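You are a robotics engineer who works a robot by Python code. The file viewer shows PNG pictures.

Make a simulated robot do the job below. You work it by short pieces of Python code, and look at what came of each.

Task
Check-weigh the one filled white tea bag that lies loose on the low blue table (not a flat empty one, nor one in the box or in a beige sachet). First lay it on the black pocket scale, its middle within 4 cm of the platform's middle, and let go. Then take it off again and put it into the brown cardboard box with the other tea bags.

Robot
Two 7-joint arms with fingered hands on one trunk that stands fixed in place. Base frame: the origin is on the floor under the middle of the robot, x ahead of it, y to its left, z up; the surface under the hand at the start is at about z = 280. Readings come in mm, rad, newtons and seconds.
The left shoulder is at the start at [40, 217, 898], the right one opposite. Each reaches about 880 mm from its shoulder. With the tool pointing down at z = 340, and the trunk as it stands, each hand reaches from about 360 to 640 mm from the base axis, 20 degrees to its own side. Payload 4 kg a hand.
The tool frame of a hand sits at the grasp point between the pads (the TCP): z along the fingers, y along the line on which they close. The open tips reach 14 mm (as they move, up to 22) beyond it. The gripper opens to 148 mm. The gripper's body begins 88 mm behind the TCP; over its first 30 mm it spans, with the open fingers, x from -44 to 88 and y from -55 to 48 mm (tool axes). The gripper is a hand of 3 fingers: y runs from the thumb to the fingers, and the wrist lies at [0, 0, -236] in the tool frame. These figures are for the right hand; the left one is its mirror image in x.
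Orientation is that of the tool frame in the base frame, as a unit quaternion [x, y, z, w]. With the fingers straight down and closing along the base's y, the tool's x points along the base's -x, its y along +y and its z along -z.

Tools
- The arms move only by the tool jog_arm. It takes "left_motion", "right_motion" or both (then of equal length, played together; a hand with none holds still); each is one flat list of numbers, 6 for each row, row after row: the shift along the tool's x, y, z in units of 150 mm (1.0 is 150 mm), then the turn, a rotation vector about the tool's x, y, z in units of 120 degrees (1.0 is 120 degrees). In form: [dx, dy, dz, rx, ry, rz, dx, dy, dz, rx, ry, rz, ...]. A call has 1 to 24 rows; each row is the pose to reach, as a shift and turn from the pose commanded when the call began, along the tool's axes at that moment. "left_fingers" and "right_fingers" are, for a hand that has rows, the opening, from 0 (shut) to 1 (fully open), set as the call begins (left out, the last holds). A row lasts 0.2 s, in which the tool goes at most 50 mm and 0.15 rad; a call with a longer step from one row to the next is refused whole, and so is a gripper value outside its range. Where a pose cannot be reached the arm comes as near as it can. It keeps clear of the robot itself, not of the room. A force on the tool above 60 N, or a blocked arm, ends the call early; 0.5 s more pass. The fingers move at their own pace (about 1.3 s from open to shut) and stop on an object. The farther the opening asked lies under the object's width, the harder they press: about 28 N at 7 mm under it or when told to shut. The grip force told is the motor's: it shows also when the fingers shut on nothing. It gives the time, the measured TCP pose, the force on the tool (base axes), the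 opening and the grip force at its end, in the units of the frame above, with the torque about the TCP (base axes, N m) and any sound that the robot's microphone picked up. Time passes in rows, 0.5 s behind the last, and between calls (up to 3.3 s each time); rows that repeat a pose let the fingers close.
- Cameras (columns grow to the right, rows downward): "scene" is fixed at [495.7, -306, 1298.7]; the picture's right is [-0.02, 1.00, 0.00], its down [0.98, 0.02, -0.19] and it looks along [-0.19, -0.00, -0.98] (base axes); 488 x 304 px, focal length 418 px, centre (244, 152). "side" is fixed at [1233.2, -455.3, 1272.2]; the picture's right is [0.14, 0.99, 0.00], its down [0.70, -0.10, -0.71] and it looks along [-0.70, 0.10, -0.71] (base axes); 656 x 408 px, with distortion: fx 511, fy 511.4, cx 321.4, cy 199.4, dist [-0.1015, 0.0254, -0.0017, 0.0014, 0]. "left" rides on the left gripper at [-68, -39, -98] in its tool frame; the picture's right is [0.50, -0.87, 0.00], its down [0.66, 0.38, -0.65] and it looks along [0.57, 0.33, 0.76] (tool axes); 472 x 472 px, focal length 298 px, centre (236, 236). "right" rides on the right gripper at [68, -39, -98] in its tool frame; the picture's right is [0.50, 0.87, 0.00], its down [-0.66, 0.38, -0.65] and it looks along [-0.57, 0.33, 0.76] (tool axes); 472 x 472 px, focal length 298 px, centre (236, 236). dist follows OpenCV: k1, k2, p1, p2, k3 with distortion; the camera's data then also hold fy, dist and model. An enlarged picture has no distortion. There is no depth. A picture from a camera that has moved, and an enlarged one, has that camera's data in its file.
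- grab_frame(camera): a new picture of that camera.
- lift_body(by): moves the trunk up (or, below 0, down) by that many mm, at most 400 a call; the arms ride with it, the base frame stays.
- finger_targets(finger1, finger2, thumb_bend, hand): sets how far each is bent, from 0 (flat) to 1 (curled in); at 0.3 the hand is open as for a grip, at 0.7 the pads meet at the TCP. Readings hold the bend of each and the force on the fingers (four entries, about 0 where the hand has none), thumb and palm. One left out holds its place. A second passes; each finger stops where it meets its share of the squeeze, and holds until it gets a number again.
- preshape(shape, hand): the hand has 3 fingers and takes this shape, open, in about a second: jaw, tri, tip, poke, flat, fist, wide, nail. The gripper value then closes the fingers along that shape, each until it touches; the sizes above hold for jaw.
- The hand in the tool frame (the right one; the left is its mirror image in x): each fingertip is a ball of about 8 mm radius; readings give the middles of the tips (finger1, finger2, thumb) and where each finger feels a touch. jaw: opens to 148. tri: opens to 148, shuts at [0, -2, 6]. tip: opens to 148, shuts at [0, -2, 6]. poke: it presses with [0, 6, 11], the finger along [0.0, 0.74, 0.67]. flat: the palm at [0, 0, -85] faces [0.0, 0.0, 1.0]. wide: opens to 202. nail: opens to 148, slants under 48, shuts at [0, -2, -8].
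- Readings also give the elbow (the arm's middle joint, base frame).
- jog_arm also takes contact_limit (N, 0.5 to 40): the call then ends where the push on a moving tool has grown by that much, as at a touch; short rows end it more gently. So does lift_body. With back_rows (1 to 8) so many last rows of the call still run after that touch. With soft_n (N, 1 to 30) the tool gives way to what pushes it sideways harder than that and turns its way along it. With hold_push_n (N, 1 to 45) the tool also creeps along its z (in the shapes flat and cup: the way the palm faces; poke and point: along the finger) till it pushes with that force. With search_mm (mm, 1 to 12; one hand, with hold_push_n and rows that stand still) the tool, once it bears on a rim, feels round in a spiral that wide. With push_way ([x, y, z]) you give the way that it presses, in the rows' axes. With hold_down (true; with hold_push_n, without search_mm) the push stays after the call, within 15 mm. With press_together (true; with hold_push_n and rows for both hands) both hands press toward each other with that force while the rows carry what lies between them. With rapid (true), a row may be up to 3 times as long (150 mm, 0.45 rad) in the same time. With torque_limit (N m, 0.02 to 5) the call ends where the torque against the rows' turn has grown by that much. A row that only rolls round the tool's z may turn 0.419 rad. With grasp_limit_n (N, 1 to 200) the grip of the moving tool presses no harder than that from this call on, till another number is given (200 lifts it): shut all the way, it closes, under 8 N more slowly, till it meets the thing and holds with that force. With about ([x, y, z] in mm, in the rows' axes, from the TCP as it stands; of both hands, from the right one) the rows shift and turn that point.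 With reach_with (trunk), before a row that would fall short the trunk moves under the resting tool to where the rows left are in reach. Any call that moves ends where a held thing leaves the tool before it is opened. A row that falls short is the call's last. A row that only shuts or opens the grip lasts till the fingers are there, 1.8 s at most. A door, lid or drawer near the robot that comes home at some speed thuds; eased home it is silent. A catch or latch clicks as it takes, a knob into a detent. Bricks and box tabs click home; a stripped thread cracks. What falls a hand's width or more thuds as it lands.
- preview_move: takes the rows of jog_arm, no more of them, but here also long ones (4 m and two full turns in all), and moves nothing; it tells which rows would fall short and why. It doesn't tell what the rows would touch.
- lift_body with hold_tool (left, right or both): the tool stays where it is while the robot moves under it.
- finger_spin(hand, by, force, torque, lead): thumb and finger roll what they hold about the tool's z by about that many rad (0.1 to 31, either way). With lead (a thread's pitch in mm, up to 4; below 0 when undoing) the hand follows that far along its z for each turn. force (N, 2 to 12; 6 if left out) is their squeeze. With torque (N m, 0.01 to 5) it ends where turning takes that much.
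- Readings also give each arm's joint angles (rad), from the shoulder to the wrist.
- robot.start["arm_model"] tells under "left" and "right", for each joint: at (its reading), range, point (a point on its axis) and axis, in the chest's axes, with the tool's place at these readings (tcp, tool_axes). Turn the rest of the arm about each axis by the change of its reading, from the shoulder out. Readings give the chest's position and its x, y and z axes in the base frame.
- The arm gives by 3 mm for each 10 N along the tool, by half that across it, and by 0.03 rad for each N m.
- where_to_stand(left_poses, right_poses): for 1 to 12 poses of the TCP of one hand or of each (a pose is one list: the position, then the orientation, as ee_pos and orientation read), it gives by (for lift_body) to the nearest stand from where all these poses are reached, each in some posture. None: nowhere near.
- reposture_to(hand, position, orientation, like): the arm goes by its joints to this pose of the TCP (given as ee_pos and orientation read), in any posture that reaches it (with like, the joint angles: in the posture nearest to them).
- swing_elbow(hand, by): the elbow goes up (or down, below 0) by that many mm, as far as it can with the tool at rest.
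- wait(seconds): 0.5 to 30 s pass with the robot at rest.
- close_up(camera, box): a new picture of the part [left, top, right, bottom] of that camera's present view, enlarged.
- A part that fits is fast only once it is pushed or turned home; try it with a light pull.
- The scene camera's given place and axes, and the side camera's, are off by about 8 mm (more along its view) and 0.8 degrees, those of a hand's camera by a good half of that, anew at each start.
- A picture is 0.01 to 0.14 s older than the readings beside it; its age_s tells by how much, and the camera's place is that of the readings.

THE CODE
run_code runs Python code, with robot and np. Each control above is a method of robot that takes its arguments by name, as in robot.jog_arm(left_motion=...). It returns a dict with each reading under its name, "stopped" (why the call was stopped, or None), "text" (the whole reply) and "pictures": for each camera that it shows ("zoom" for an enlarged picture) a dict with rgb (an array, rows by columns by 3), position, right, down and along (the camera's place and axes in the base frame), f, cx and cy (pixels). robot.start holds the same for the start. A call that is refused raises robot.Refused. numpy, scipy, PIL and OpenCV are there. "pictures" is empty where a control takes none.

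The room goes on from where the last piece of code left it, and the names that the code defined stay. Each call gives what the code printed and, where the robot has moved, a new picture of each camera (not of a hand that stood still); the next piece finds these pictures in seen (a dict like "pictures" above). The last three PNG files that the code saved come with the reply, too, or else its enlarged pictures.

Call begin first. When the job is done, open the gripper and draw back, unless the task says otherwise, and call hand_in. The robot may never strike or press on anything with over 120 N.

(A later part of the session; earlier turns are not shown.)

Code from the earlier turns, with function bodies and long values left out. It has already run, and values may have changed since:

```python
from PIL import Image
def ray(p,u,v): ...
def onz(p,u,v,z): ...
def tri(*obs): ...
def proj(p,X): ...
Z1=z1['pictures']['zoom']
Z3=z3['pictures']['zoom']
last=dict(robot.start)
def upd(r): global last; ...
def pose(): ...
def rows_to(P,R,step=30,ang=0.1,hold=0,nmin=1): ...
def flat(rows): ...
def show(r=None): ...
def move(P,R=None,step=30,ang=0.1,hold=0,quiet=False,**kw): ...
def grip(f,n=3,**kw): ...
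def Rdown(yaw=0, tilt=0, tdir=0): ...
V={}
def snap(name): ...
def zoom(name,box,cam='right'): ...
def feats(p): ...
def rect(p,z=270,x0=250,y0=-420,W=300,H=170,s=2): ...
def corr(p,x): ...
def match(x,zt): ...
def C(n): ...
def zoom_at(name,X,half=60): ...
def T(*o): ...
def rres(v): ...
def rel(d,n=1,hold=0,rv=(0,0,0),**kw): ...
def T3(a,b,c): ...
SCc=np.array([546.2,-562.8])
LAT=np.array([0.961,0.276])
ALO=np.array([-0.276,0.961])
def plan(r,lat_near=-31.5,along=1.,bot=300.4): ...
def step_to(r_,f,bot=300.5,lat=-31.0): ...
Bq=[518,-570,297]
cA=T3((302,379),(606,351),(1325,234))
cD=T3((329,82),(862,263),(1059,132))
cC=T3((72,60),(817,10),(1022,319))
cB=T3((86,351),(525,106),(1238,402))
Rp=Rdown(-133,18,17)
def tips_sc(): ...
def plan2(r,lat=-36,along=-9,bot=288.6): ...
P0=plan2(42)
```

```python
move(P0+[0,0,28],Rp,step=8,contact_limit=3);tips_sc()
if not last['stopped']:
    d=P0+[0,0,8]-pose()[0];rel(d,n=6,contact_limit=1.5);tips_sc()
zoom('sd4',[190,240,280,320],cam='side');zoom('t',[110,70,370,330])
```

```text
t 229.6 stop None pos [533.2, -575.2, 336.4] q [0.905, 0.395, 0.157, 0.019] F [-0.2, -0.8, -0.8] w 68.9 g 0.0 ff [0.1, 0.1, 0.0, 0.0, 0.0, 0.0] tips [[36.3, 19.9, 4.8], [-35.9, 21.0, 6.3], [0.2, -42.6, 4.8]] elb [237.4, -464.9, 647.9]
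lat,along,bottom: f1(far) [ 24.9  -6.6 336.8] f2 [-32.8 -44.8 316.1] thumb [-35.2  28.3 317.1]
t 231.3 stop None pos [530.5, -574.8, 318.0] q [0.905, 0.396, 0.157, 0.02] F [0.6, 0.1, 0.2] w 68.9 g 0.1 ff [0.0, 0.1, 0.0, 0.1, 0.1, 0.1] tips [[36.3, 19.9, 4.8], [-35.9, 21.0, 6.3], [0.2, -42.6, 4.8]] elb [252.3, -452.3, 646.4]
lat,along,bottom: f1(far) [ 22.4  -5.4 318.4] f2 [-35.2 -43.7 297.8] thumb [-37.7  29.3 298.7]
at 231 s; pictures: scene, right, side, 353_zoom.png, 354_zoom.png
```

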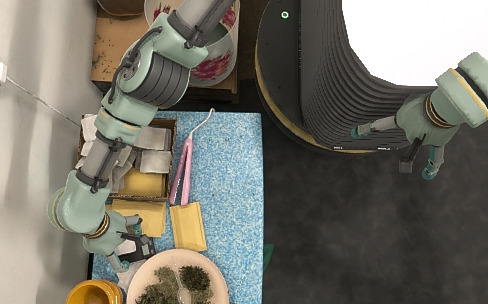

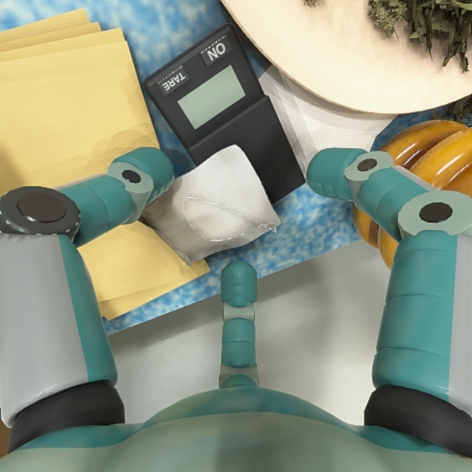

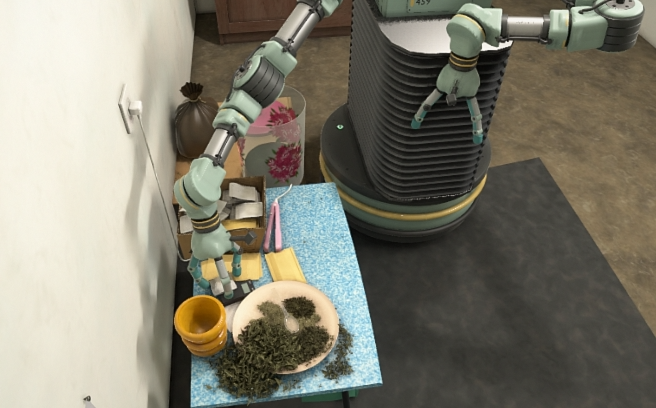

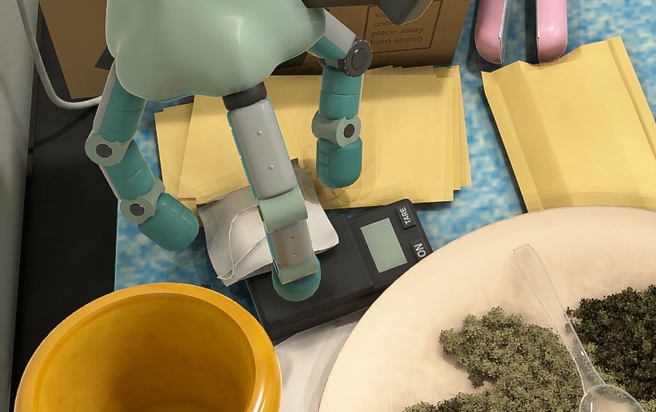

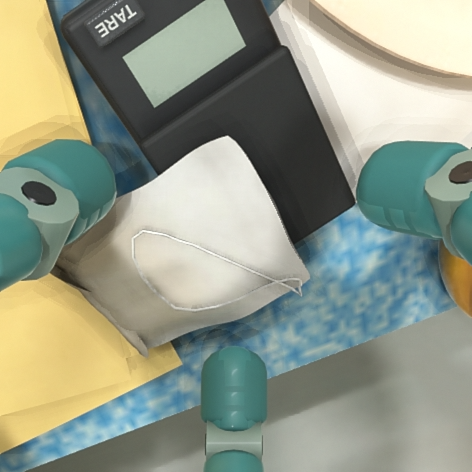

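```python
rel([0.3,-1.5,-12],n=8,contact_limit=1.0);t=tips_sc()
zoom('sd4',[190,240,280,320],cam='side');zoom('t',[110,70,370,330])
```

```text
t 233.8 stop None pos [529.4, -575.9, 307.2] q [0.905, 0.395, 0.157, 0.02] F [0.0, -0.8, -0.5] w 68.9 g 0.1 ff [0.1, 0.1, 0.0, 0.1, 0.0, 0.0] tips [[36.3, 19.9, 4.8], [-35.9, 21.0, 6.3], [0.2, -42.6, 4.8]] elb [276.5, -432.6, 655.3]
lat,along,bottom: f1(far) [ 21.   -6.2 307.6] f2 [-36.7 -44.5 286.9] thumb [-39.   28.6 287.9]
at 234 s; pictures: scene, right, side, 357_zoom.png, 358_zoom.png
```

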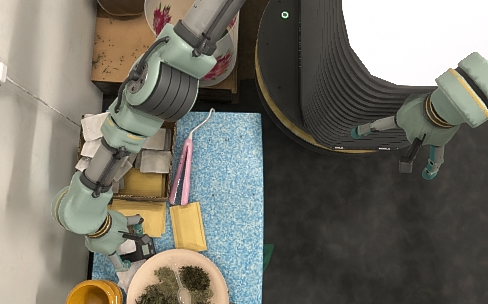

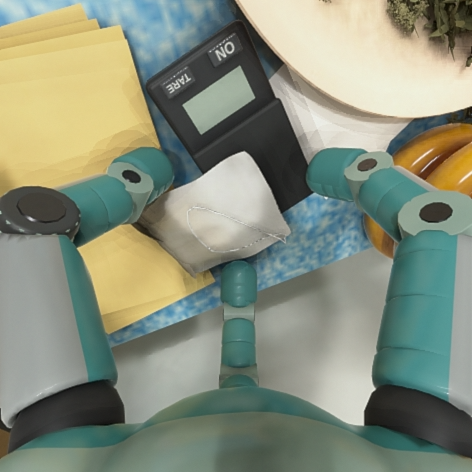

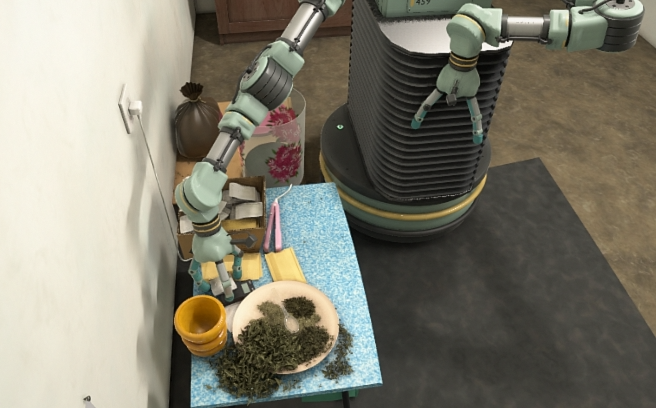

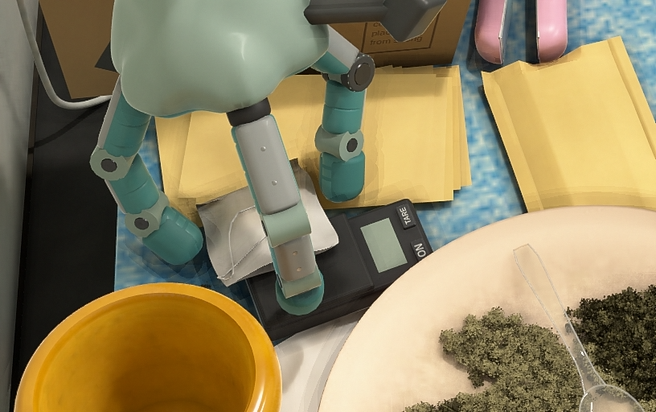

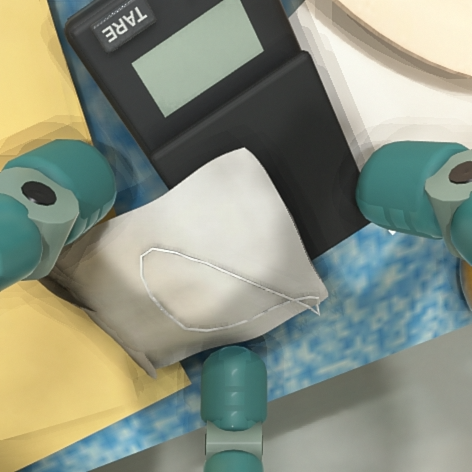

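```python
ims=[]
def pair(b):
    r=upd(robot.finger_targets(finger2=b,thumb_bend=b,hand='right'));show();t=tips_sc();print(last['right_bend'])
    ims.append(zoom('t',[130,100,350,320])['rgb']);return t
t=pair(0.57)
rel([*(-4.5*LAT),-0.7],n=2)
t=pair(0.62)
zoom('sd4',[190,240,280,320],cam='side')
Image.fromarray(np.hstack(ims).astype(np.uint8)).save('a.png')
Image.fromarray(V['sd4']['rgb'].astype(np.uint8)).save('b.png')
```

```text
t 235.3 stop None pos [529.4, -576.1, 307.3] q [0.905, 0.395, 0.157, 0.02] F [-0.5, -0.6, 0.2] w 50.3 g 0.1 ff [0.0, 0.0, 0.0, 0.0, 0.1, 0.0] tips [[36.3, 19.9, 4.8], [-30.6, 16.9, 5.6], [0.3, -34.6, 6.7]] elb [278.4, -435.5, 658.5]
lat,along,bottom: f1(far) [ 21.   -6.4 307.7] f2 [-34.6 -38.4 288.5] thumb [-34.5  21.6 287.5]
[0.52, 0.55, 0.56]
t 236.6 stop None pos [527.2, -578.2, 305.2] q [0.905, 0.395, 0.157, 0.019] F [-0.8, 0.5, 0.2] w 50.3 g 0.2 ff [0.1, 0.1, 0.0, 0.1, 0.0, 0.0] tips [[36.3, 19.9, 4.8], [-29.4, 16.3, 6.4], [0.3, -34.6, 6.7]] elb [267.7, -440.9, 651.0]
t 238.1 stop None pos [527.2, -578.2, 305.2] q [0.905, 0.395, 0.157, 0.019] F [-0.5, 0.6, -0.2] w 41.6 g 0.0 ff [0.0, 0.0, 0.0, 0.0, 0.1, 0.0] tips [[36.3, 19.9, 4.8], [-22.1, 13.7, 7.1], [0.1, -23.4, 5.8]] elb [267.7, -440.9, 651.0]
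lat,along,bottom: f1(far) [ 18.3  -7.8 305.6] f2 [-31.5 -32.7 286.7] thumb [-32.1  10.5 288. ]
[0.52, 0.6, 0.62]
at 239 s; pictures: scene, right, side, a.png, b.png
```

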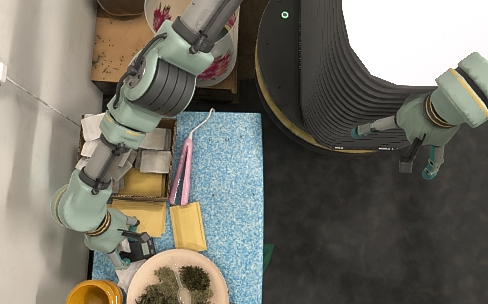

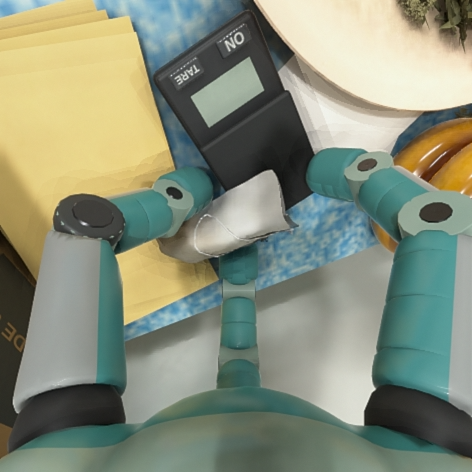

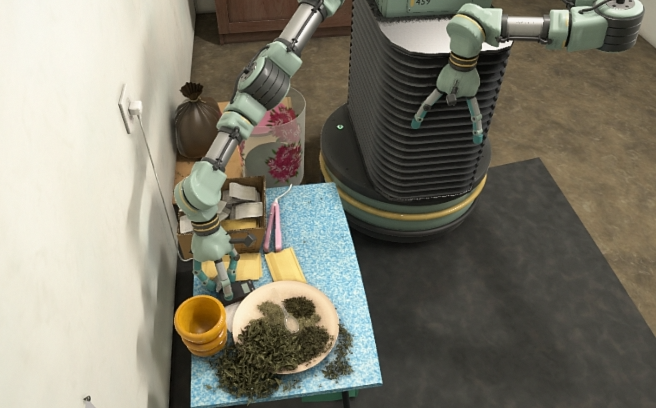

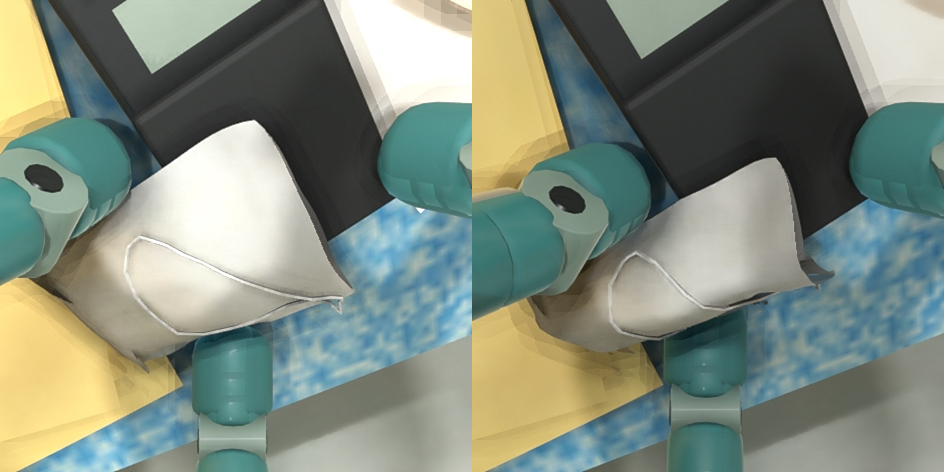

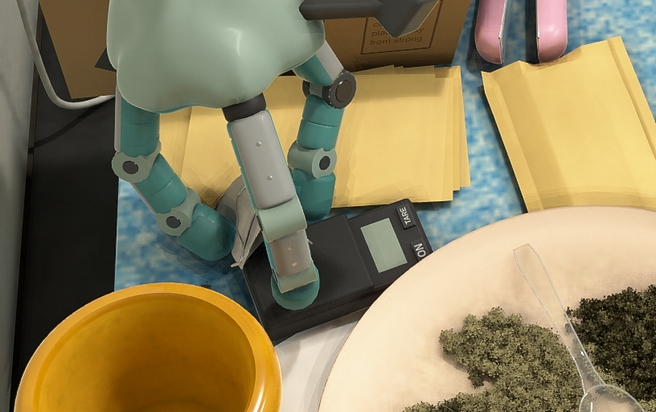

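```python
ims=[]
rel([*(-5*LAT),0.3],n=2);tips_sc()
t=pair(0.655)
t=pair(0.685)
zoom('sd4',[190,240,280,320],cam='side')
Image.fromarray(np.hstack(ims).astype(np.uint8)).save('a.png')
Image.fromarray(V['sd4']['rgb'].astype(np.uint8)).save('b.png')
```

```text
t 244.1 stop None pos [522.0, -580.3, 305.8] q [0.905, 0.395, 0.157, 0.02] F [-0.5, 0.4, 0.1] w 41.6 g 0.1 ff [0.0, 0.0, 0.1, 0.0, 0.0, 0.0] tips [[36.3, 19.9, 4.8], [-21.0, 12.4, 7.6], [0.1, -23.4, 5.8]] elb [258.0, -445.6, 647.0]
lat,along,bottom: f1(far) [ 12.7  -8.4 306.2] f2 [-36.7 -31.6 286.9] thumb [-37.7  10.  288.6]
t 245.3 stop None pos [521.9, -580.2, 305.8] q [0.905, 0.395, 0.157, 0.02] F [-0.5, 0.0, 0.2] w 37.8 g 0.0 ff [0.0, 0.1, 0.0, 0.1, 0.0, 0.0] tips [[36.3, 19.9, 4.8], [-16.3, 9.8, 6.1], [-0.7, -17.6, 6.4]] elb [258.0, -445.6, 647.0]
lat,along,bottom: f1(far) [ 12.6  -8.3 306.2] f2 [-34.7 -26.8 289.2] thumb [-35.4   4.7 288.7]
[0.52, 0.64, 0.65]
t 246.7 stop None pos [521.9, -580.1, 305.8] q [0.905, 0.395, 0.157, 0.02] F [0.3, -0.3, 0.1] w 33.4 g 0.1 ff [0.1, 0.0, 0.1, 0.0, 0.0, 0.1] tips [[36.3, 19.9, 4.8], [-12.9, 7.2, 6.5], [-0.9, -12.5, 6.4]] elb [258.0, -445.6, 647.0]
lat,along,bottom: f1(far) [ 12.7  -8.2 306.2] f2 [-33.  -22.7 289.3] thumb [-33.    0.3 289.5]
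[0.52, 0.67, 0.68]
at 248 s; pictures: scene, right, side, a.png, b.png
```

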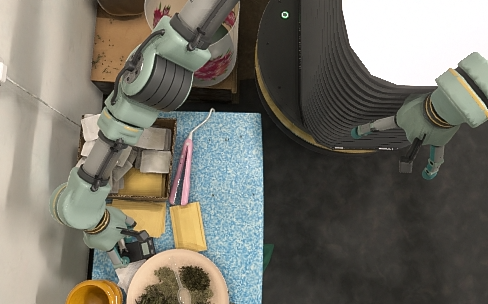

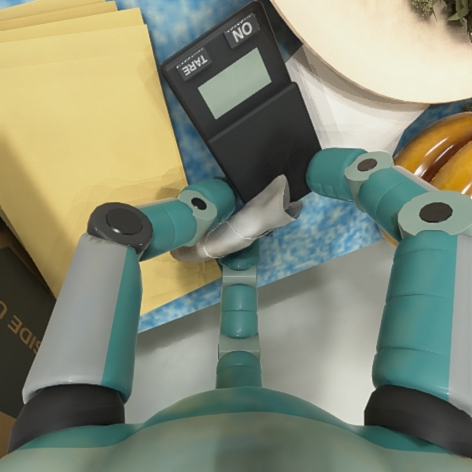

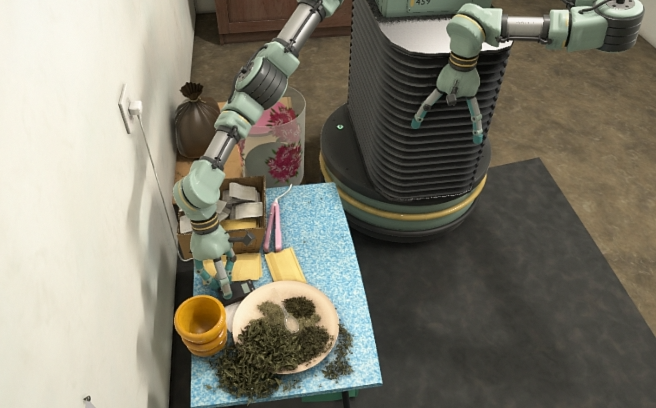

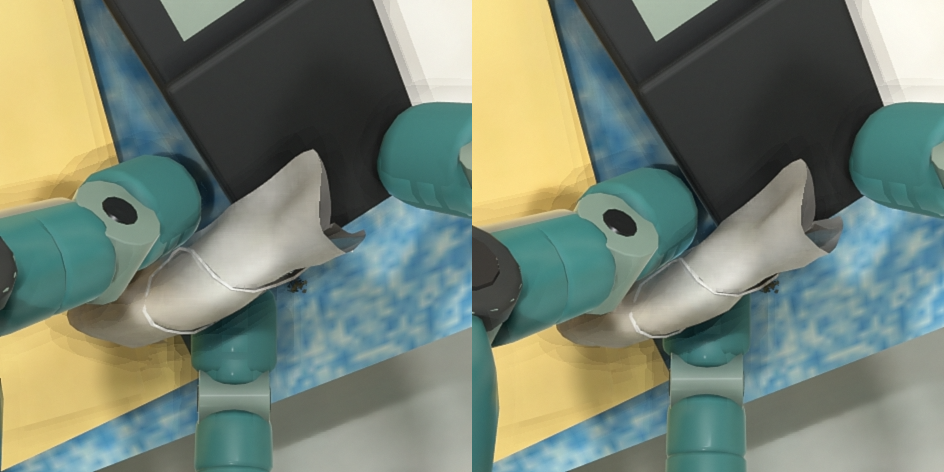

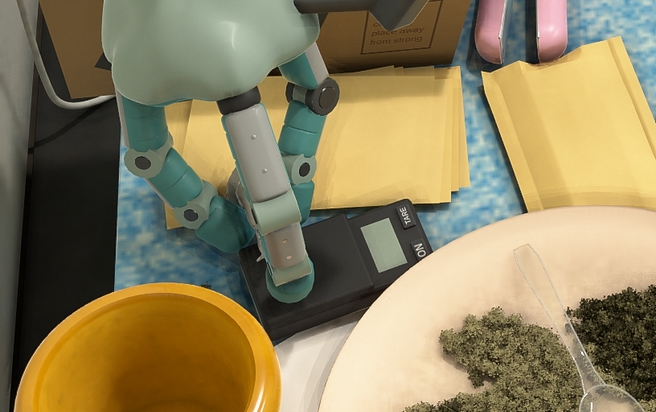

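```python
ims=[]
t=pair(0.695)
r=rel([*(-3*LAT),12],n=5);tips_sc();ims.append(zoom('t',[130,100,350,320])['rgb'])
if not r['stopped']:
    for b in (0.6,0.67):
        r=upd(robot.finger_targets(finger1=b,hand='right'));show();tips_sc();ims.append(zoom('t',[130,100,350,320])['rgb'])
while len(ims)<4: ims.append(ims[-1]*0)
zoom('sd4',[190,240,280,320],cam='side')
Image.fromarray(np.vstack([np.hstack(ims[:2]),np.hstack(ims[2:])]).astype(np.uint8)).save('a.png')
Image.fromarray(V['sd4']['rgb'].astype(np.uint8)).save('b.png')
```

```text
t 252.3 stop None pos [521.9, -580.2, 305.8] q [0.905, 0.395, 0.157, 0.02] F [-0.5, 0.4, 0.3] w 32.4 g 0.0 ff [0.1, 0.0, 0.0, 0.0, 0.0, 0.0] tips [[36.3, 19.9, 4.8], [-9.3, 6.0, 5.4], [-0.1, -10.2, 5.6]] elb [258.0, -445.6, 647.0]
lat,along,bottom: f1(far) [ 12.6  -8.3 306.2] f2 [-31.1 -19.9 291.1] thumb [-31.5  -1.3 290.8]
[0.52, 0.68, 0.69]
t 253.9 stop None pos [518.5, -581.7, 317.3] q [0.905, 0.396, 0.157, 0.019] F [-0.5, 0.1, 0.2] w 32.4 g 0.0 ff [0.0, 0.0, 0.1, 0.0, 0.1, 0.0] tips [[36.3, 19.9, 4.8], [-9.3, 6.0, 5.4], [-0.1, -10.2, 5.6]] elb [234.0, -459.5, 640.0]
lat,along,bottom: f1(far) [  8.9  -8.7 317.7] f2 [-34.7 -20.4 302.6] thumb [-35.2  -1.8 302.3]
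t 255.3 stop None pos [518.3, -582.0, 317.3] q [0.905, 0.395, 0.157, 0.019] F [1.2, -0.4, -0.8] w 25.1 g 0.1 ff [0.0, 0.0, 0.0, 0.0, 0.1, 0.0] tips [[27.9, 17.2, 7.2], [-9.3, 6.0, 5.4], [-0.1, -10.2, 5.6]] elb [234.0, -459.5, 640.0]
lat,along,bottom: f1(far) [  1.3 -11.  312.7] f2 [-35.  -20.7 302.6] thumb [-35.5  -2.1 302.3]
t 257.0 stop None pos [518.3, -581.9, 317.3] q [0.905, 0.395, 0.157, 0.019] F [0.0, 0.1, -0.3] w 15.8 g 0.1 ff [0.0, 0.0, 0.1, 0.0, 0.0, 0.0] tips [[20.3, 11.8, 7.8], [-9.3, 6.0, 5.4], [-0.1, -10.2, 5.6]] elb [234.0, -459.5, 640.0]
lat,along,bottom: f1(far) [ -7.3 -10.2 309.2] f2 [-35.  -20.6 302.6] thumb [-35.4  -2.  302.3]
at 257 s; pictures: scene, right, side, a.png, b.png
```

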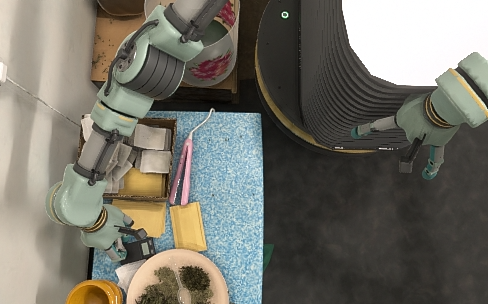

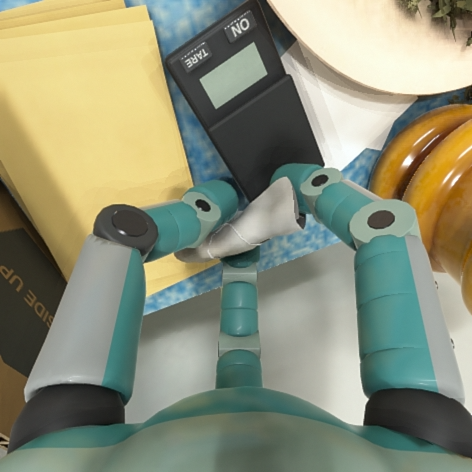

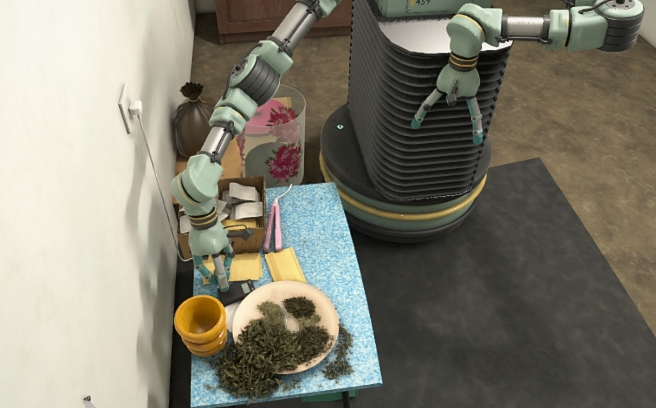

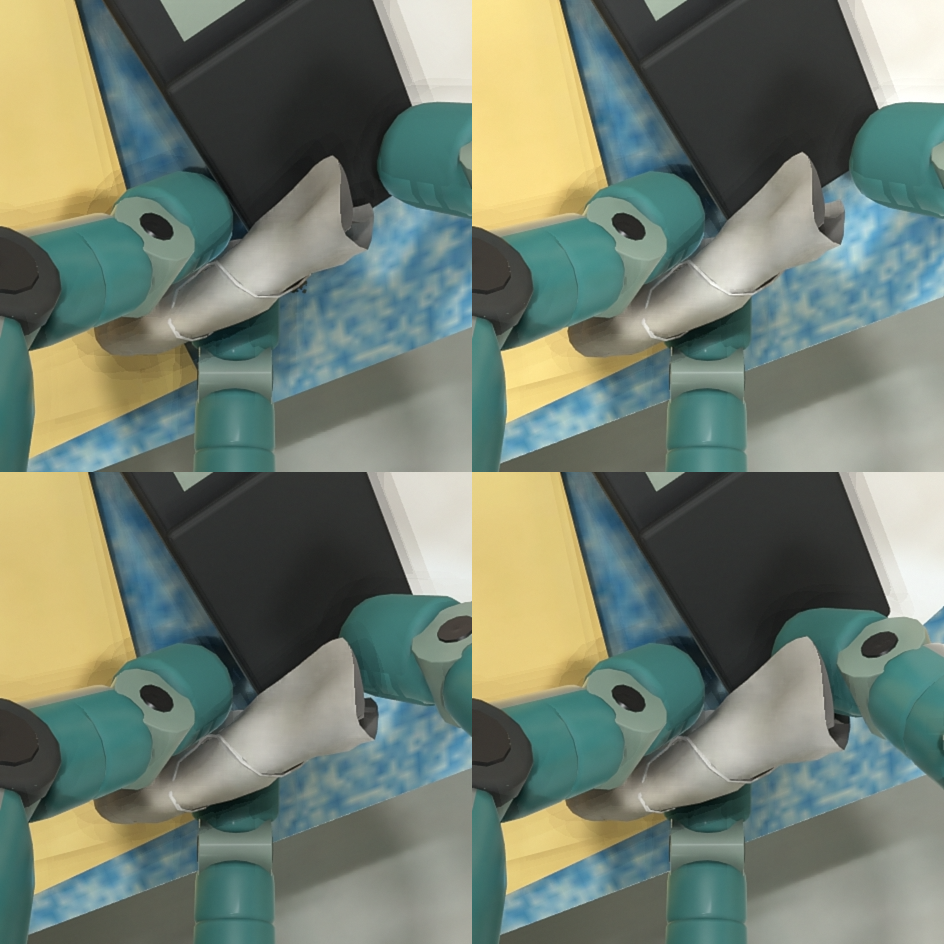

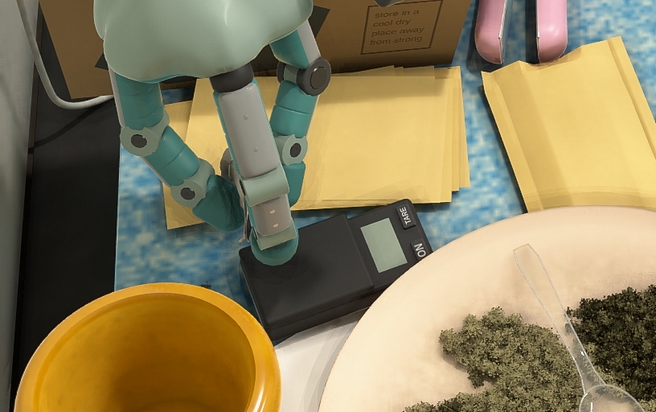

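```python
r=rel([0,5,45],n=6)
assert not r['stopped']
r=move([505,-545,425],Rdown(-120,8,0),step=12,ang=0.06)
assert not r['stopped']
zoom('t0',[130,100,350,320])
r=move([470,-510,435],Rdown(-45,0,0),step=12,ang=0.08)
assert not r['stopped']
r=move([400,-525,435],Rdown(28,0,0),step=12,ang=0.08)
assert not r['stopped']
snap('y1')
r=move([384,-526,420],Rdown(28,0,0),step=8)
snap('y2')
zoom('sd4',[170,150,290,270],cam='side')
Image.fromarray(np.hstack([V['y1']['rgb'],V['y2']['rgb']]).astype(np.uint8)).save('a.png')
Image.fromarray(V['sd4']['rgb'].astype(np.uint8)).save('b.png')
```

```text
t 259.0 stop None pos [520.2, -577.4, 362.2] q [0.905, 0.395, 0.157, 0.019] F [0.2, -0.3, 0.4] w 5.8 g 0.0 ff [0.0, 0.0, 0.0, 0.1, 0.0, 0.1] tips [[11.5, 7.1, 5.5], [-9.3, 6.0, 5.4], [-0.1, -10.2, 5.6]] elb [205.0, -487.7, 645.7]
t 261.9 stop None pos [503.2, -543.2, 424.2] q [0.864, 0.499, 0.062, 0.036] F [0.6, -0.6, -0.2] w 5.8 g 0.1 ff [0.0, 0.1, 0.1, 0.1, 0.0, 0.1] tips [[11.5, 7.1, 5.5], [-9.3, 6.0, 5.4], [-0.1, -10.2, 5.6]] elb [200.0, -505.2, 675.9]
t 265.8 stop None pos [471.2, -510.6, 435.4] q [0.382, 0.924, 0.001, -0.002] F [-0.4, -0.9, -0.3] w 5.8 g 0.0 ff [0.0, 0.0, 0.0, 0.1, 0.0, 0.1] tips [[11.5, 7.1, 5.5], [-9.3, 6.0, 5.4], [-0.1, -10.2, 5.6]] elb [198.9, -508.5, 679.5]
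t 269.5 stop None pos [401.0, -526.0, 436.2] q [-0.242, 0.97, 0.0, 0.0] F [-0.3, 0.0, -0.2] w 5.8 g 0.0 ff [0.1, 0.1, 0.0, 0.0, 0.1, 0.1] tips [[11.5, 7.1, 5.5], [-9.3, 6.0, 5.4], [-0.1, -10.2, 5.6]] elb [127.7, -546.2, 697.6]
t 270.6 stop None pos [383.3, -524.8, 420.6] q [-0.242, 0.97, 0.0, 0.0] F [0.6, 0.7, -0.2] w 5.8 g 0.0 ff [0.0, 0.0, 0.0, 0.1, 0.0, 0.0] tips [[11.5, 7.1, 5.5], [-9.3, 6.0, 5.4], [-0.1, -10.2, 5.6]] elb [113.6, -549.3, 697.3]
at 271 s; pictures: scene, right, side, a.png, b.png
```

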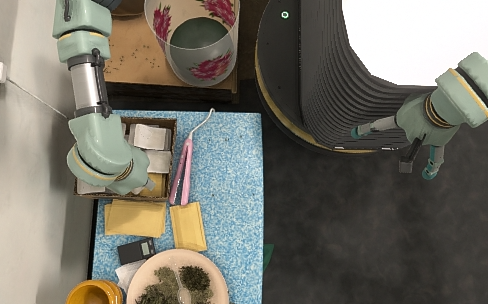

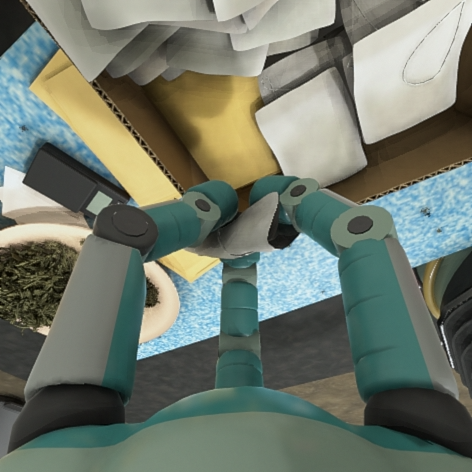

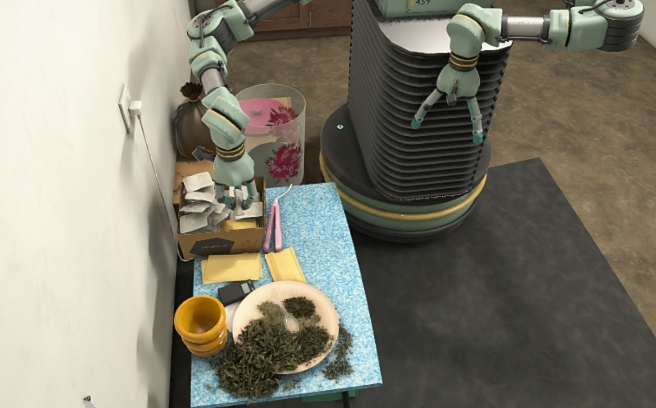

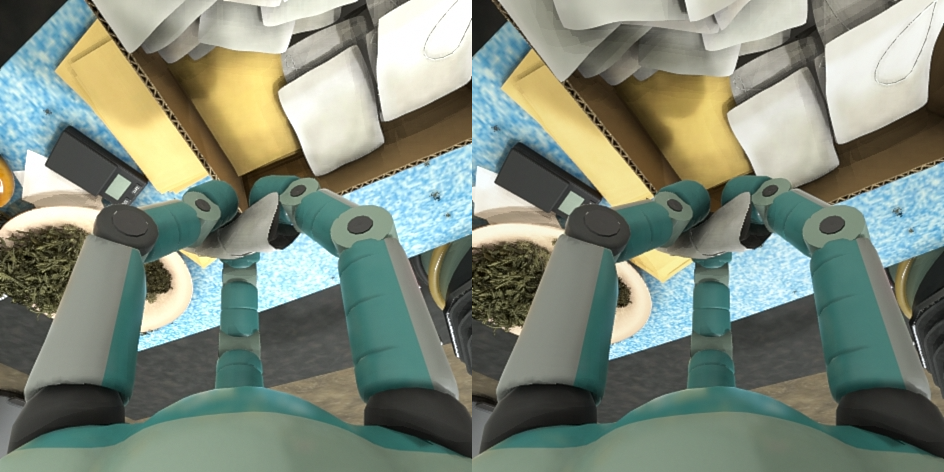

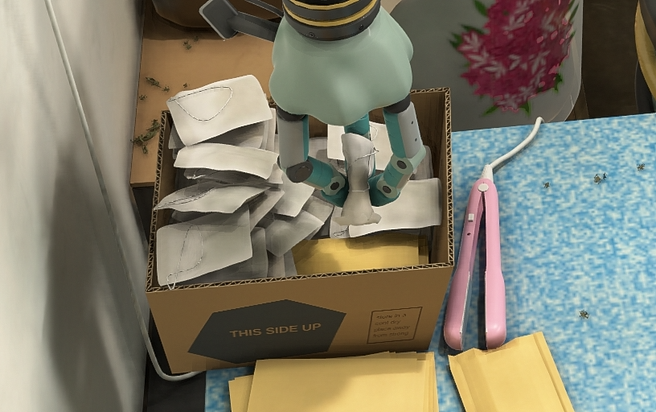

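```python
print('sachet corner',T(('y1',238,176),('x2',711-472,173),('x1',269,75)), T(('y1',238,176),('x1',269,75)))
print('bag1',T(('y1',278,93),('y2',727-472,113),('x2',692-472,99),('x4',743-472,545-472)))
print('rim',[onz(C('y2'),u-472,v,369) for u,v in [(565,83),(655,190),(835,206),(940,170)]])
print('heap edge',[onz(C('y2'),u-472,v,350) for u,v in [(590,76),(640,80),(730,76),(745,50)]])
Q=np.array([384,-524.])
r=move([*Q,390],Rdown(28),step=6,contact_limit=2)
if not r['stopped']: r=move([*Q,366],Rdown(28),step=4,contact_limit=1.5)
zoom('sd4',[180,175,280,265],cam='side')
```

```text
sachet corner (array([ 422.23, -490.65,  323.88]), array([1.3, 2.5, 1.3])) (array([ 422.93, -491.61,  325.02]), array([0.2, 0.2]))
bag1 (array([ 365.16, -537.46,  342.26]), array([0.9, 0.8, 1. , 0.5]))
rim [array([ 421.59, -600.47,  369.  ]), array([ 422.41, -528.98,  369.  ]), array([ 330.59, -457.46,  369.  ]), array([ 270.02, -450.26,  369.  ])]
heap edge [array([ 416.81, -596.24,  350.  ]), array([ 395.12, -580.4 ,  350.  ]), array([ 352.45, -556.12,  350.  ]), array([ 339.99, -562.6 ,  350.  ])]
t 272.3 stop None pos [382.5, -524.2, 390.0] q [-0.242, 0.97, 0.0, 0.0] F [-0.1, -0.1, -0.3] w 5.8 g 0.0 ff [0.0, 0.0, 0.1, 0.0, 0.0, 0.1] tips [[11.5, 7.1, 5.5], [-9.3, 6.0, 5.4], [-0.1, -10.2, 5.6]] elb [114.7, -541.8, 676.3]
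t 274.3 stop None pos [385.1, -524.4, 364.3] q [-0.242, 0.97, 0.0, 0.0] F [0.3, 1.0, -1.0] w 5.8 g 0.0 ff [0.0, 0.0, 0.0, 0.0, 0.0, 0.1] tips [[11.5, 7.1, 5.5], [-9.3, 6.0, 5.4], [-0.1, -10.2, 5.6]] elb [119.7, -529.3, 660.6]
at 275 s; pictures: scene, right, side, 396_zoom.png
```

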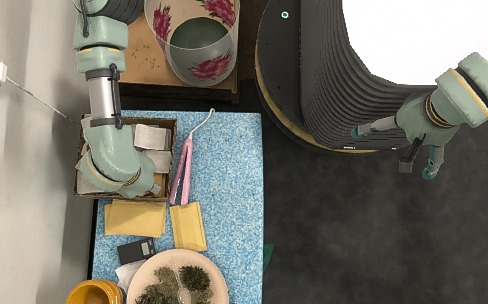

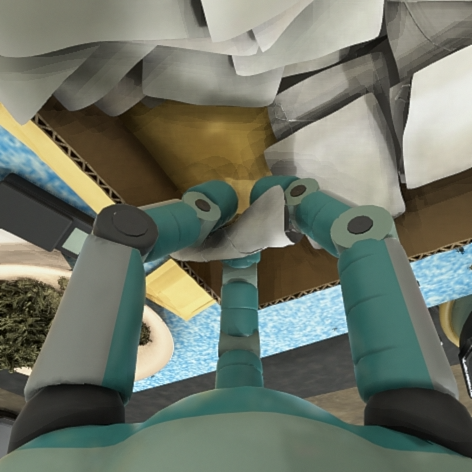

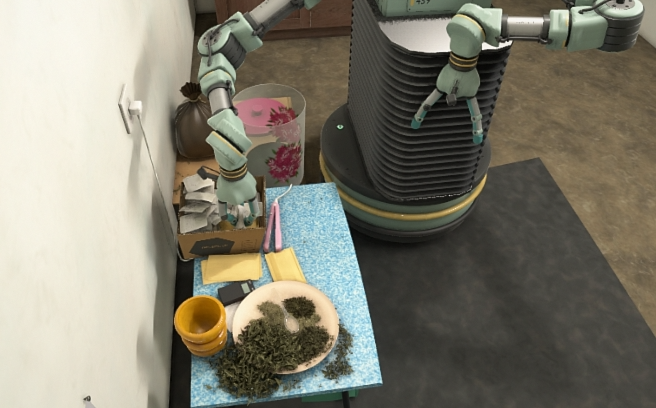

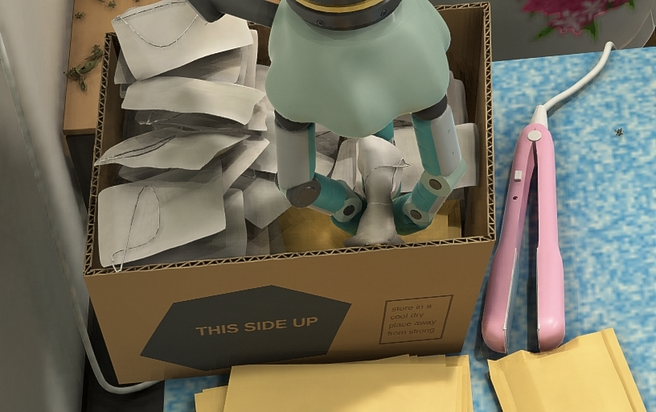

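```python
rel([-4,0,-1.5],n=2,contact_limit=1.5)
ims=[]
for f in (0.14,0.22,0.30,0.38):
    r=grip(f,n=3)
    ims.append(zoom('t',[90,60,390,360])['rgb'])
    if np.linalg.norm(r['right_ft_force'])>2.2 or max(r['right_finger forces'])>0.8: break
while len(ims)<4: ims.append(ims[-1]*0)
zoom('sd4',[180,175,280,265],cam='side')
Image.fromarray(np.vstack([np.hstack(ims[:2]),np.hstack(ims[2:])]).astype(np.uint8)).save('a.png')
Image.fromarray(V['sd4']['rgb'].astype(np.uint8)).save('b.png')
```

```text
t 275.9 stop None pos [381.0, -524.1, 362.4] q [-0.242, 0.97, 0.0, 0.001] F [-0.2, 0.1, -0.3] w 5.8 g 0.1 ff [0.0, 0.0, 0.0, 0.1, 0.0, 0.0] tips [[11.5, 7.1, 5.5], [-8.3, 5.0, 6.3], [-0.1, -10.2, 5.6]] elb [113.1, -528.3, 663.4]
t 277.3 stop None pos [380.9, -524.2, 362.4] q [-0.242, 0.97, 0.0, 0.001] F [-1.6, -0.1, 0.3] w 18.9 g 0.0 ff [0.1, 0.0, 0.1, 0.1, 0.0, 0.0] tips [[16.3, 9.5, 5.8], [-16.3, 9.3, 5.8], [-0.3, -17.6, 5.9]] elb [115.6, -530.7, 663.5]
t 278.5 stop None pos [380.9, -524.2, 362.4] q [-0.242, 0.97, 0.0, 0.001] F [-0.1, 0.8, 0.2] w 30.1 g 0.0 ff [0.0, 0.1, 0.0, 0.0, 0.1, 0.1] tips [[21.9, 12.3, 6.2], [-21.1, 11.6, 5.7], [-0.7, -23.9, 5.7]] elb [115.6, -530.7, 663.5]
t 279.7 stop None pos [380.9, -524.2, 362.4] q [-0.242, 0.97, 0.0, 0.001] F [-0.7, 0.1, -0.4] w 42.3 g 0.1 ff [0.0, 0.1, 0.0, 0.0, 0.0, 0.1] tips [[26.3, 15.0, 6.8], [-25.9, 14.8, 6.0], [0.2, -30.2, 5.3]] elb [115.6, -530.7, 663.5]
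t 280.9 stop None pos [380.9, -524.2, 362.4] q [-0.242, 0.97, 0.0, 0.001] F [1.2, -0.3, 0.7] w 54.4 g 0.1 ff [0.0, 0.0, 0.0, 0.0, 0.0, 0.0] tips [[31.3, 17.9, 7.1], [-31.4, 17.8, 6.3], [0.6, -35.4, 6.1]] elb [115.6, -530.7, 663.5]
at 281 s; pictures: scene, right, side, a.png, b.png
```

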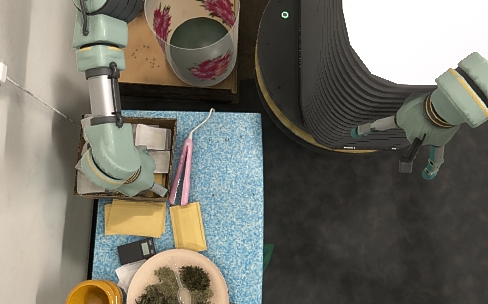

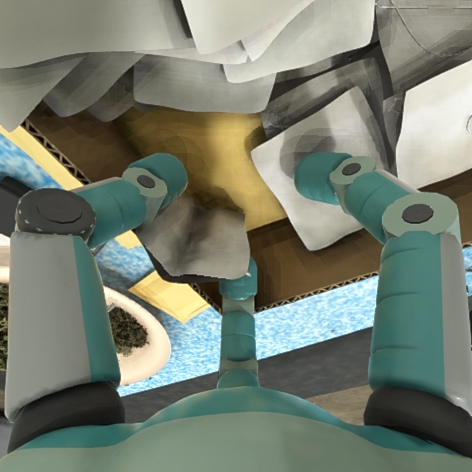

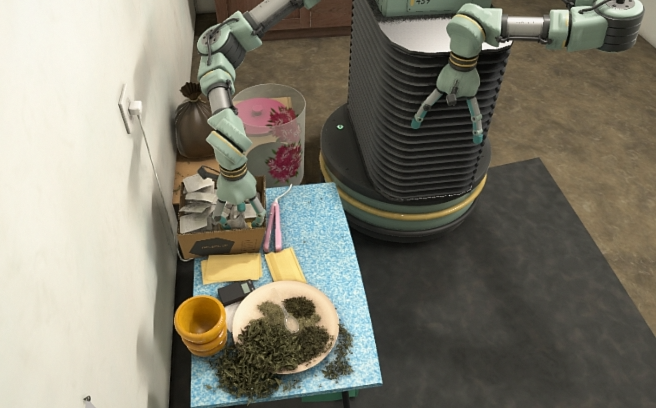

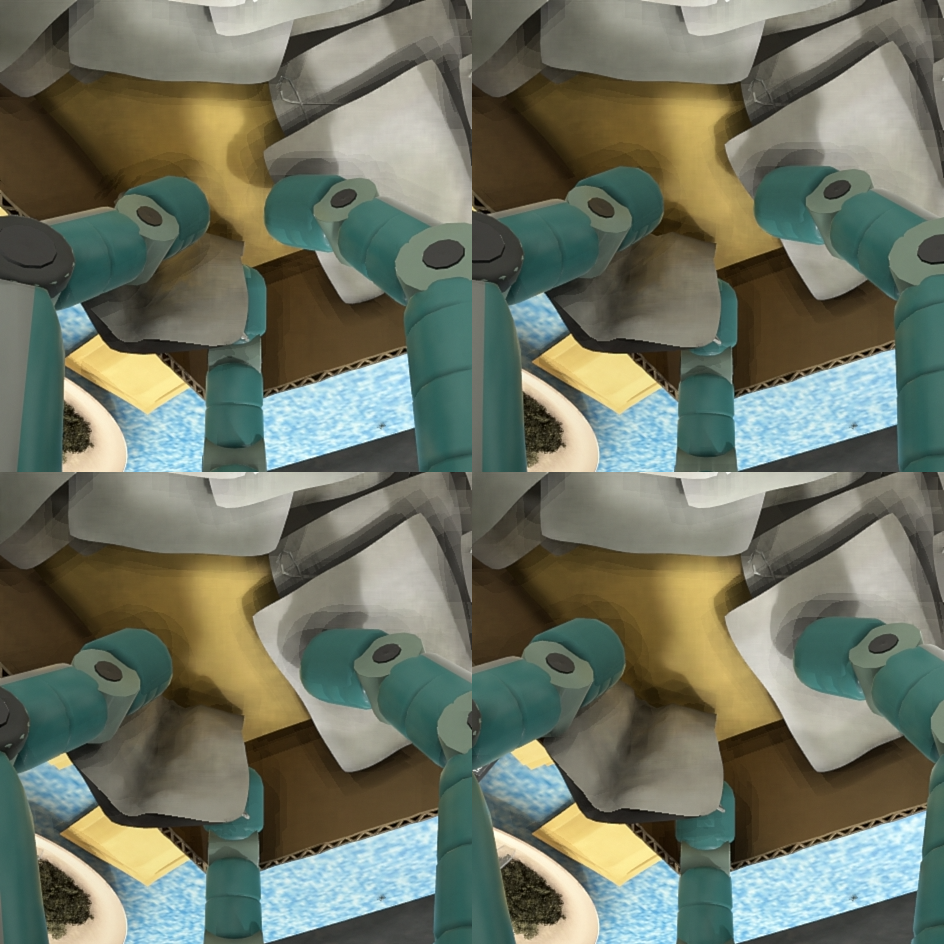

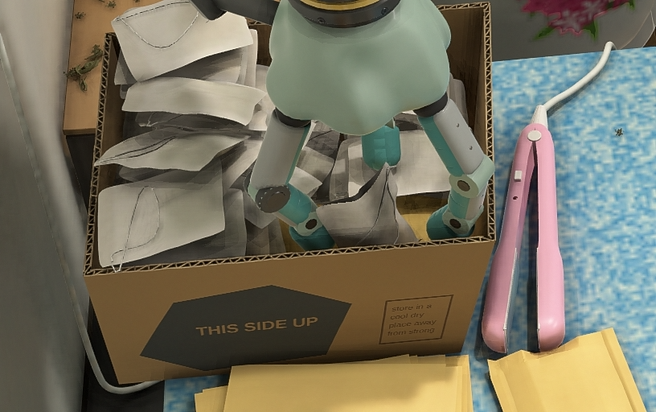

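```python
rel([-4,-4,6],n=3,contact_limit=1.5)
rel([0,0,50],n=8,contact_limit=2)
Bq=[400,-530,360]
move([385,-535,440],Rdown(28))
zoom_at('u1',Bq,100)
move([400,-520,445],Rdown(-60),ang=0.14)
zoom_at('u2',Bq,100)
zoom('sd4',[180,175,280,265],cam='side')
Image.fromarray(np.hstack([V['u1']['rgb'],V['u2']['rgb']]).astype(np.uint8)).save('a.png')
Image.fromarray(V['sd4']['rgb'].astype(np.uint8)).save('b.png')
```

```text
t 282.0 stop None pos [377.7, -527.0, 369.3] q [-0.242, 0.97, 0.0, 0.001] F [0.0, -0.1, -0.1] w 54.4 g 0.0 ff [0.0, 0.0, 0.0, 0.0, 0.0, 0.1] tips [[31.3, 17.9, 7.1], [-31.4, 17.8, 6.3], [0.6, -35.4, 6.1]] elb [111.2, -536.5, 667.4]
t 284.4 stop None pos [378.4, -528.0, 420.4] q [-0.242, 0.97, -0.001, 0.0] F [0.1, -0.2, 0.7] w 54.4 g 0.1 ff [0.0, 0.1, 0.0, 0.0, 0.1, 0.0] tips [[31.3, 17.9, 7.1], [-31.4, 17.8, 6.3], [0.6, -35.4, 6.1]] elb [110.5, -551.1, 700.8]
t 285.3 stop None pos [384.6, -535.2, 438.0] q [-0.242, 0.97, 0.0, 0.001] F [-0.1, 1.1, 0.2] w 54.4 g 0.0 ff [0.0, 0.0, 0.0, 0.0, 0.0, 0.1] tips [[31.3, 17.9, 7.1], [-31.4, 17.8, 6.3], [0.6, -35.4, 6.1]] elb [113.3, -553.9, 706.8]
t 288.2 stop None pos [400.2, -519.0, 445.5] q [0.501, 0.865, -0.003, -0.001] F [-0.3, -0.3, -0.5] w 54.4 g 0.1 ff [0.1, 0.0, 0.0, 0.1, 0.0, 0.0] tips [[31.3, 17.9, 7.1], [-31.4, 17.8, 6.3], [0.6, -35.4, 6.1]] elb [129.9, -551.9, 713.2]
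at 288 s; pictures: scene, right, side, a.png, b.png
```

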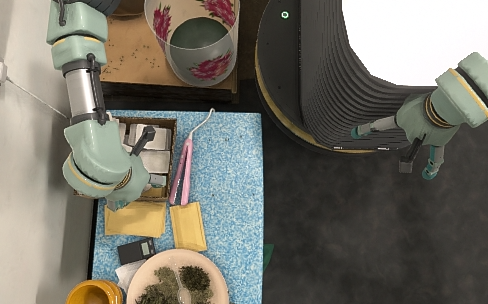

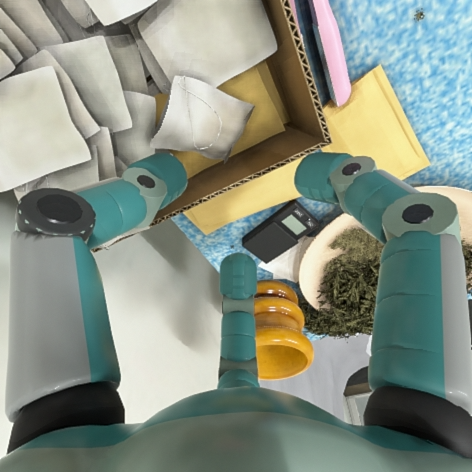

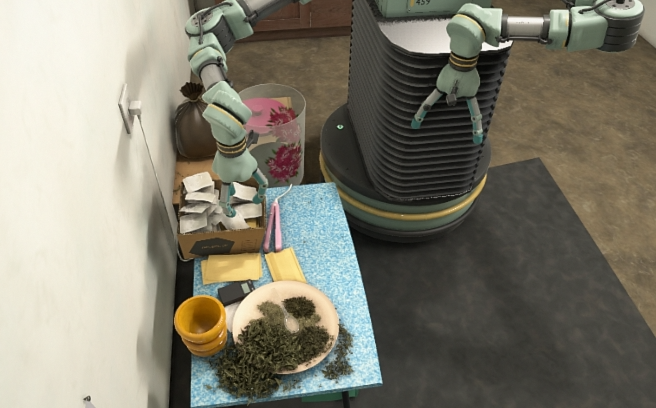

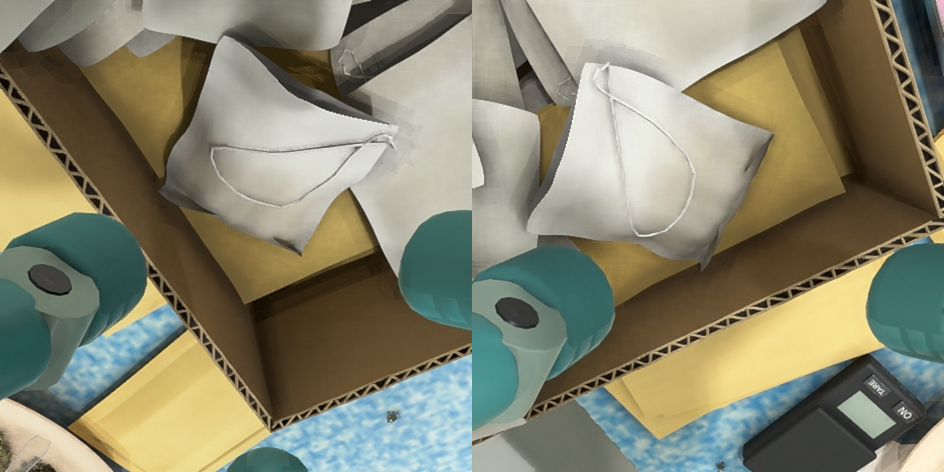

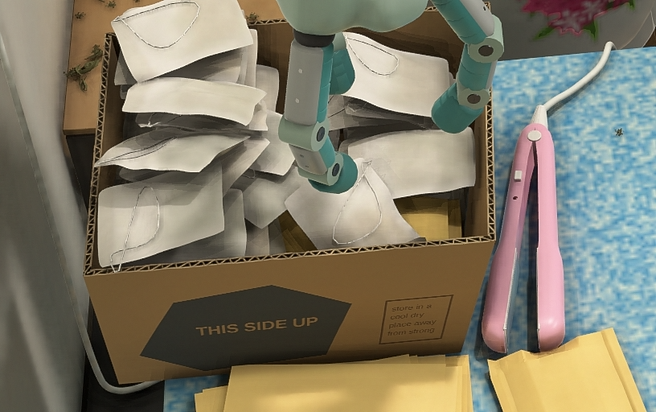

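```python
cs_=[T(('u1',398,126),('u2',585-472,63)),T(('u1',224,35),('u2',527-472,230)),T(('u1',159,190),('u2',703-472,270)),T(('u1',302,255),('u2',773-472,135))]
for c in cs_: print(c)
print('mid',np.mean([c[0] for c in cs_],0))
print('rim corner',T(('u1',272,425),('u2',943-472,219)))
move([400,-480,500],Rdown(-30),ang=0.14,right_fingers=1.0)
move([380,-360,540],Rdown(0),ang=0.14)
r=upd(robot.wait(seconds=4));show()
zoom('f1',[60,100,270,240],cam='scene');zoom('f2',[70,200,230,304],cam='scene');zoom('f3',[170,165,350,320],cam='side')
Image.fromarray(np.vstack([np.hstack([Z3['rgb'],V['f1']['rgb']]),np.hstack([Z1['rgb'],V['f2']['rgb']])]).astype(np.uint8)).save('a.png')
Image.fromarray(V['f3']['rgb'].astype(np.uint8)).save('b.png')
```

```text
(array([ 346.55, -533.54,  358.33]), array([0.5, 0.5]))
(array([ 373.35, -575.7 ,  357.54]), array([0.5, 0.5]))
(array([ 420.47, -545.27,  331.52]), array([0.2, 0.2]))
(array([ 392.08, -503.14,  335.57]), array([0.5, 0.5]))
mid [ 383.11 -539.41  345.74]
rim corner (array([ 424.72, -469.75,  369.53]), array([0.6, 0.6]))
t 289.5 stop None pos [398.0, -479.9, 501.8] q [0.259, 0.966, 0.002, 0.002] F [0.9, -0.1, -0.5] w 146.5 g 0.0 ff [0.0, 0.0, 0.0, 0.1, 0.0, 0.0] tips [[71.8, 41.1, 5.3], [-71.3, 41.4, 5.7], [0.2, -82.2, 5.6]] elb [130.9, -556.7, 732.5]
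t 291.0 stop None pos [381.6, -361.2, 539.7] q [0.0, 1.0, -0.002, -0.001] F [0.2, 0.3, -0.5] w 147.2 g 0.0 ff [0.0, 0.0, 0.0, 0.0, 0.0, 0.0] tips [[71.8, 41.1, 5.3], [-71.3, 41.4, 5.7], [0.2, -82.2, 5.6]] elb [175.7, -537.6, 721.3]
t 295.0 stop None pos [380.6, -361.6, 539.9] q [0.0, 1.0, -0.001, -0.002] F [0.4, -0.1, -0.3] w 147.2 g 0.1 ff [0.0, 0.0, 0.0, 0.0, 0.1, 0.1] tips [[71.8, 41.1, 5.3], [-71.3, 41.4, 5.7], [0.2, -82.2, 5.6]] elb [175.7, -537.6, 721.3]
at 295 s; pictures: scene, right, side, a.png, b.png
```

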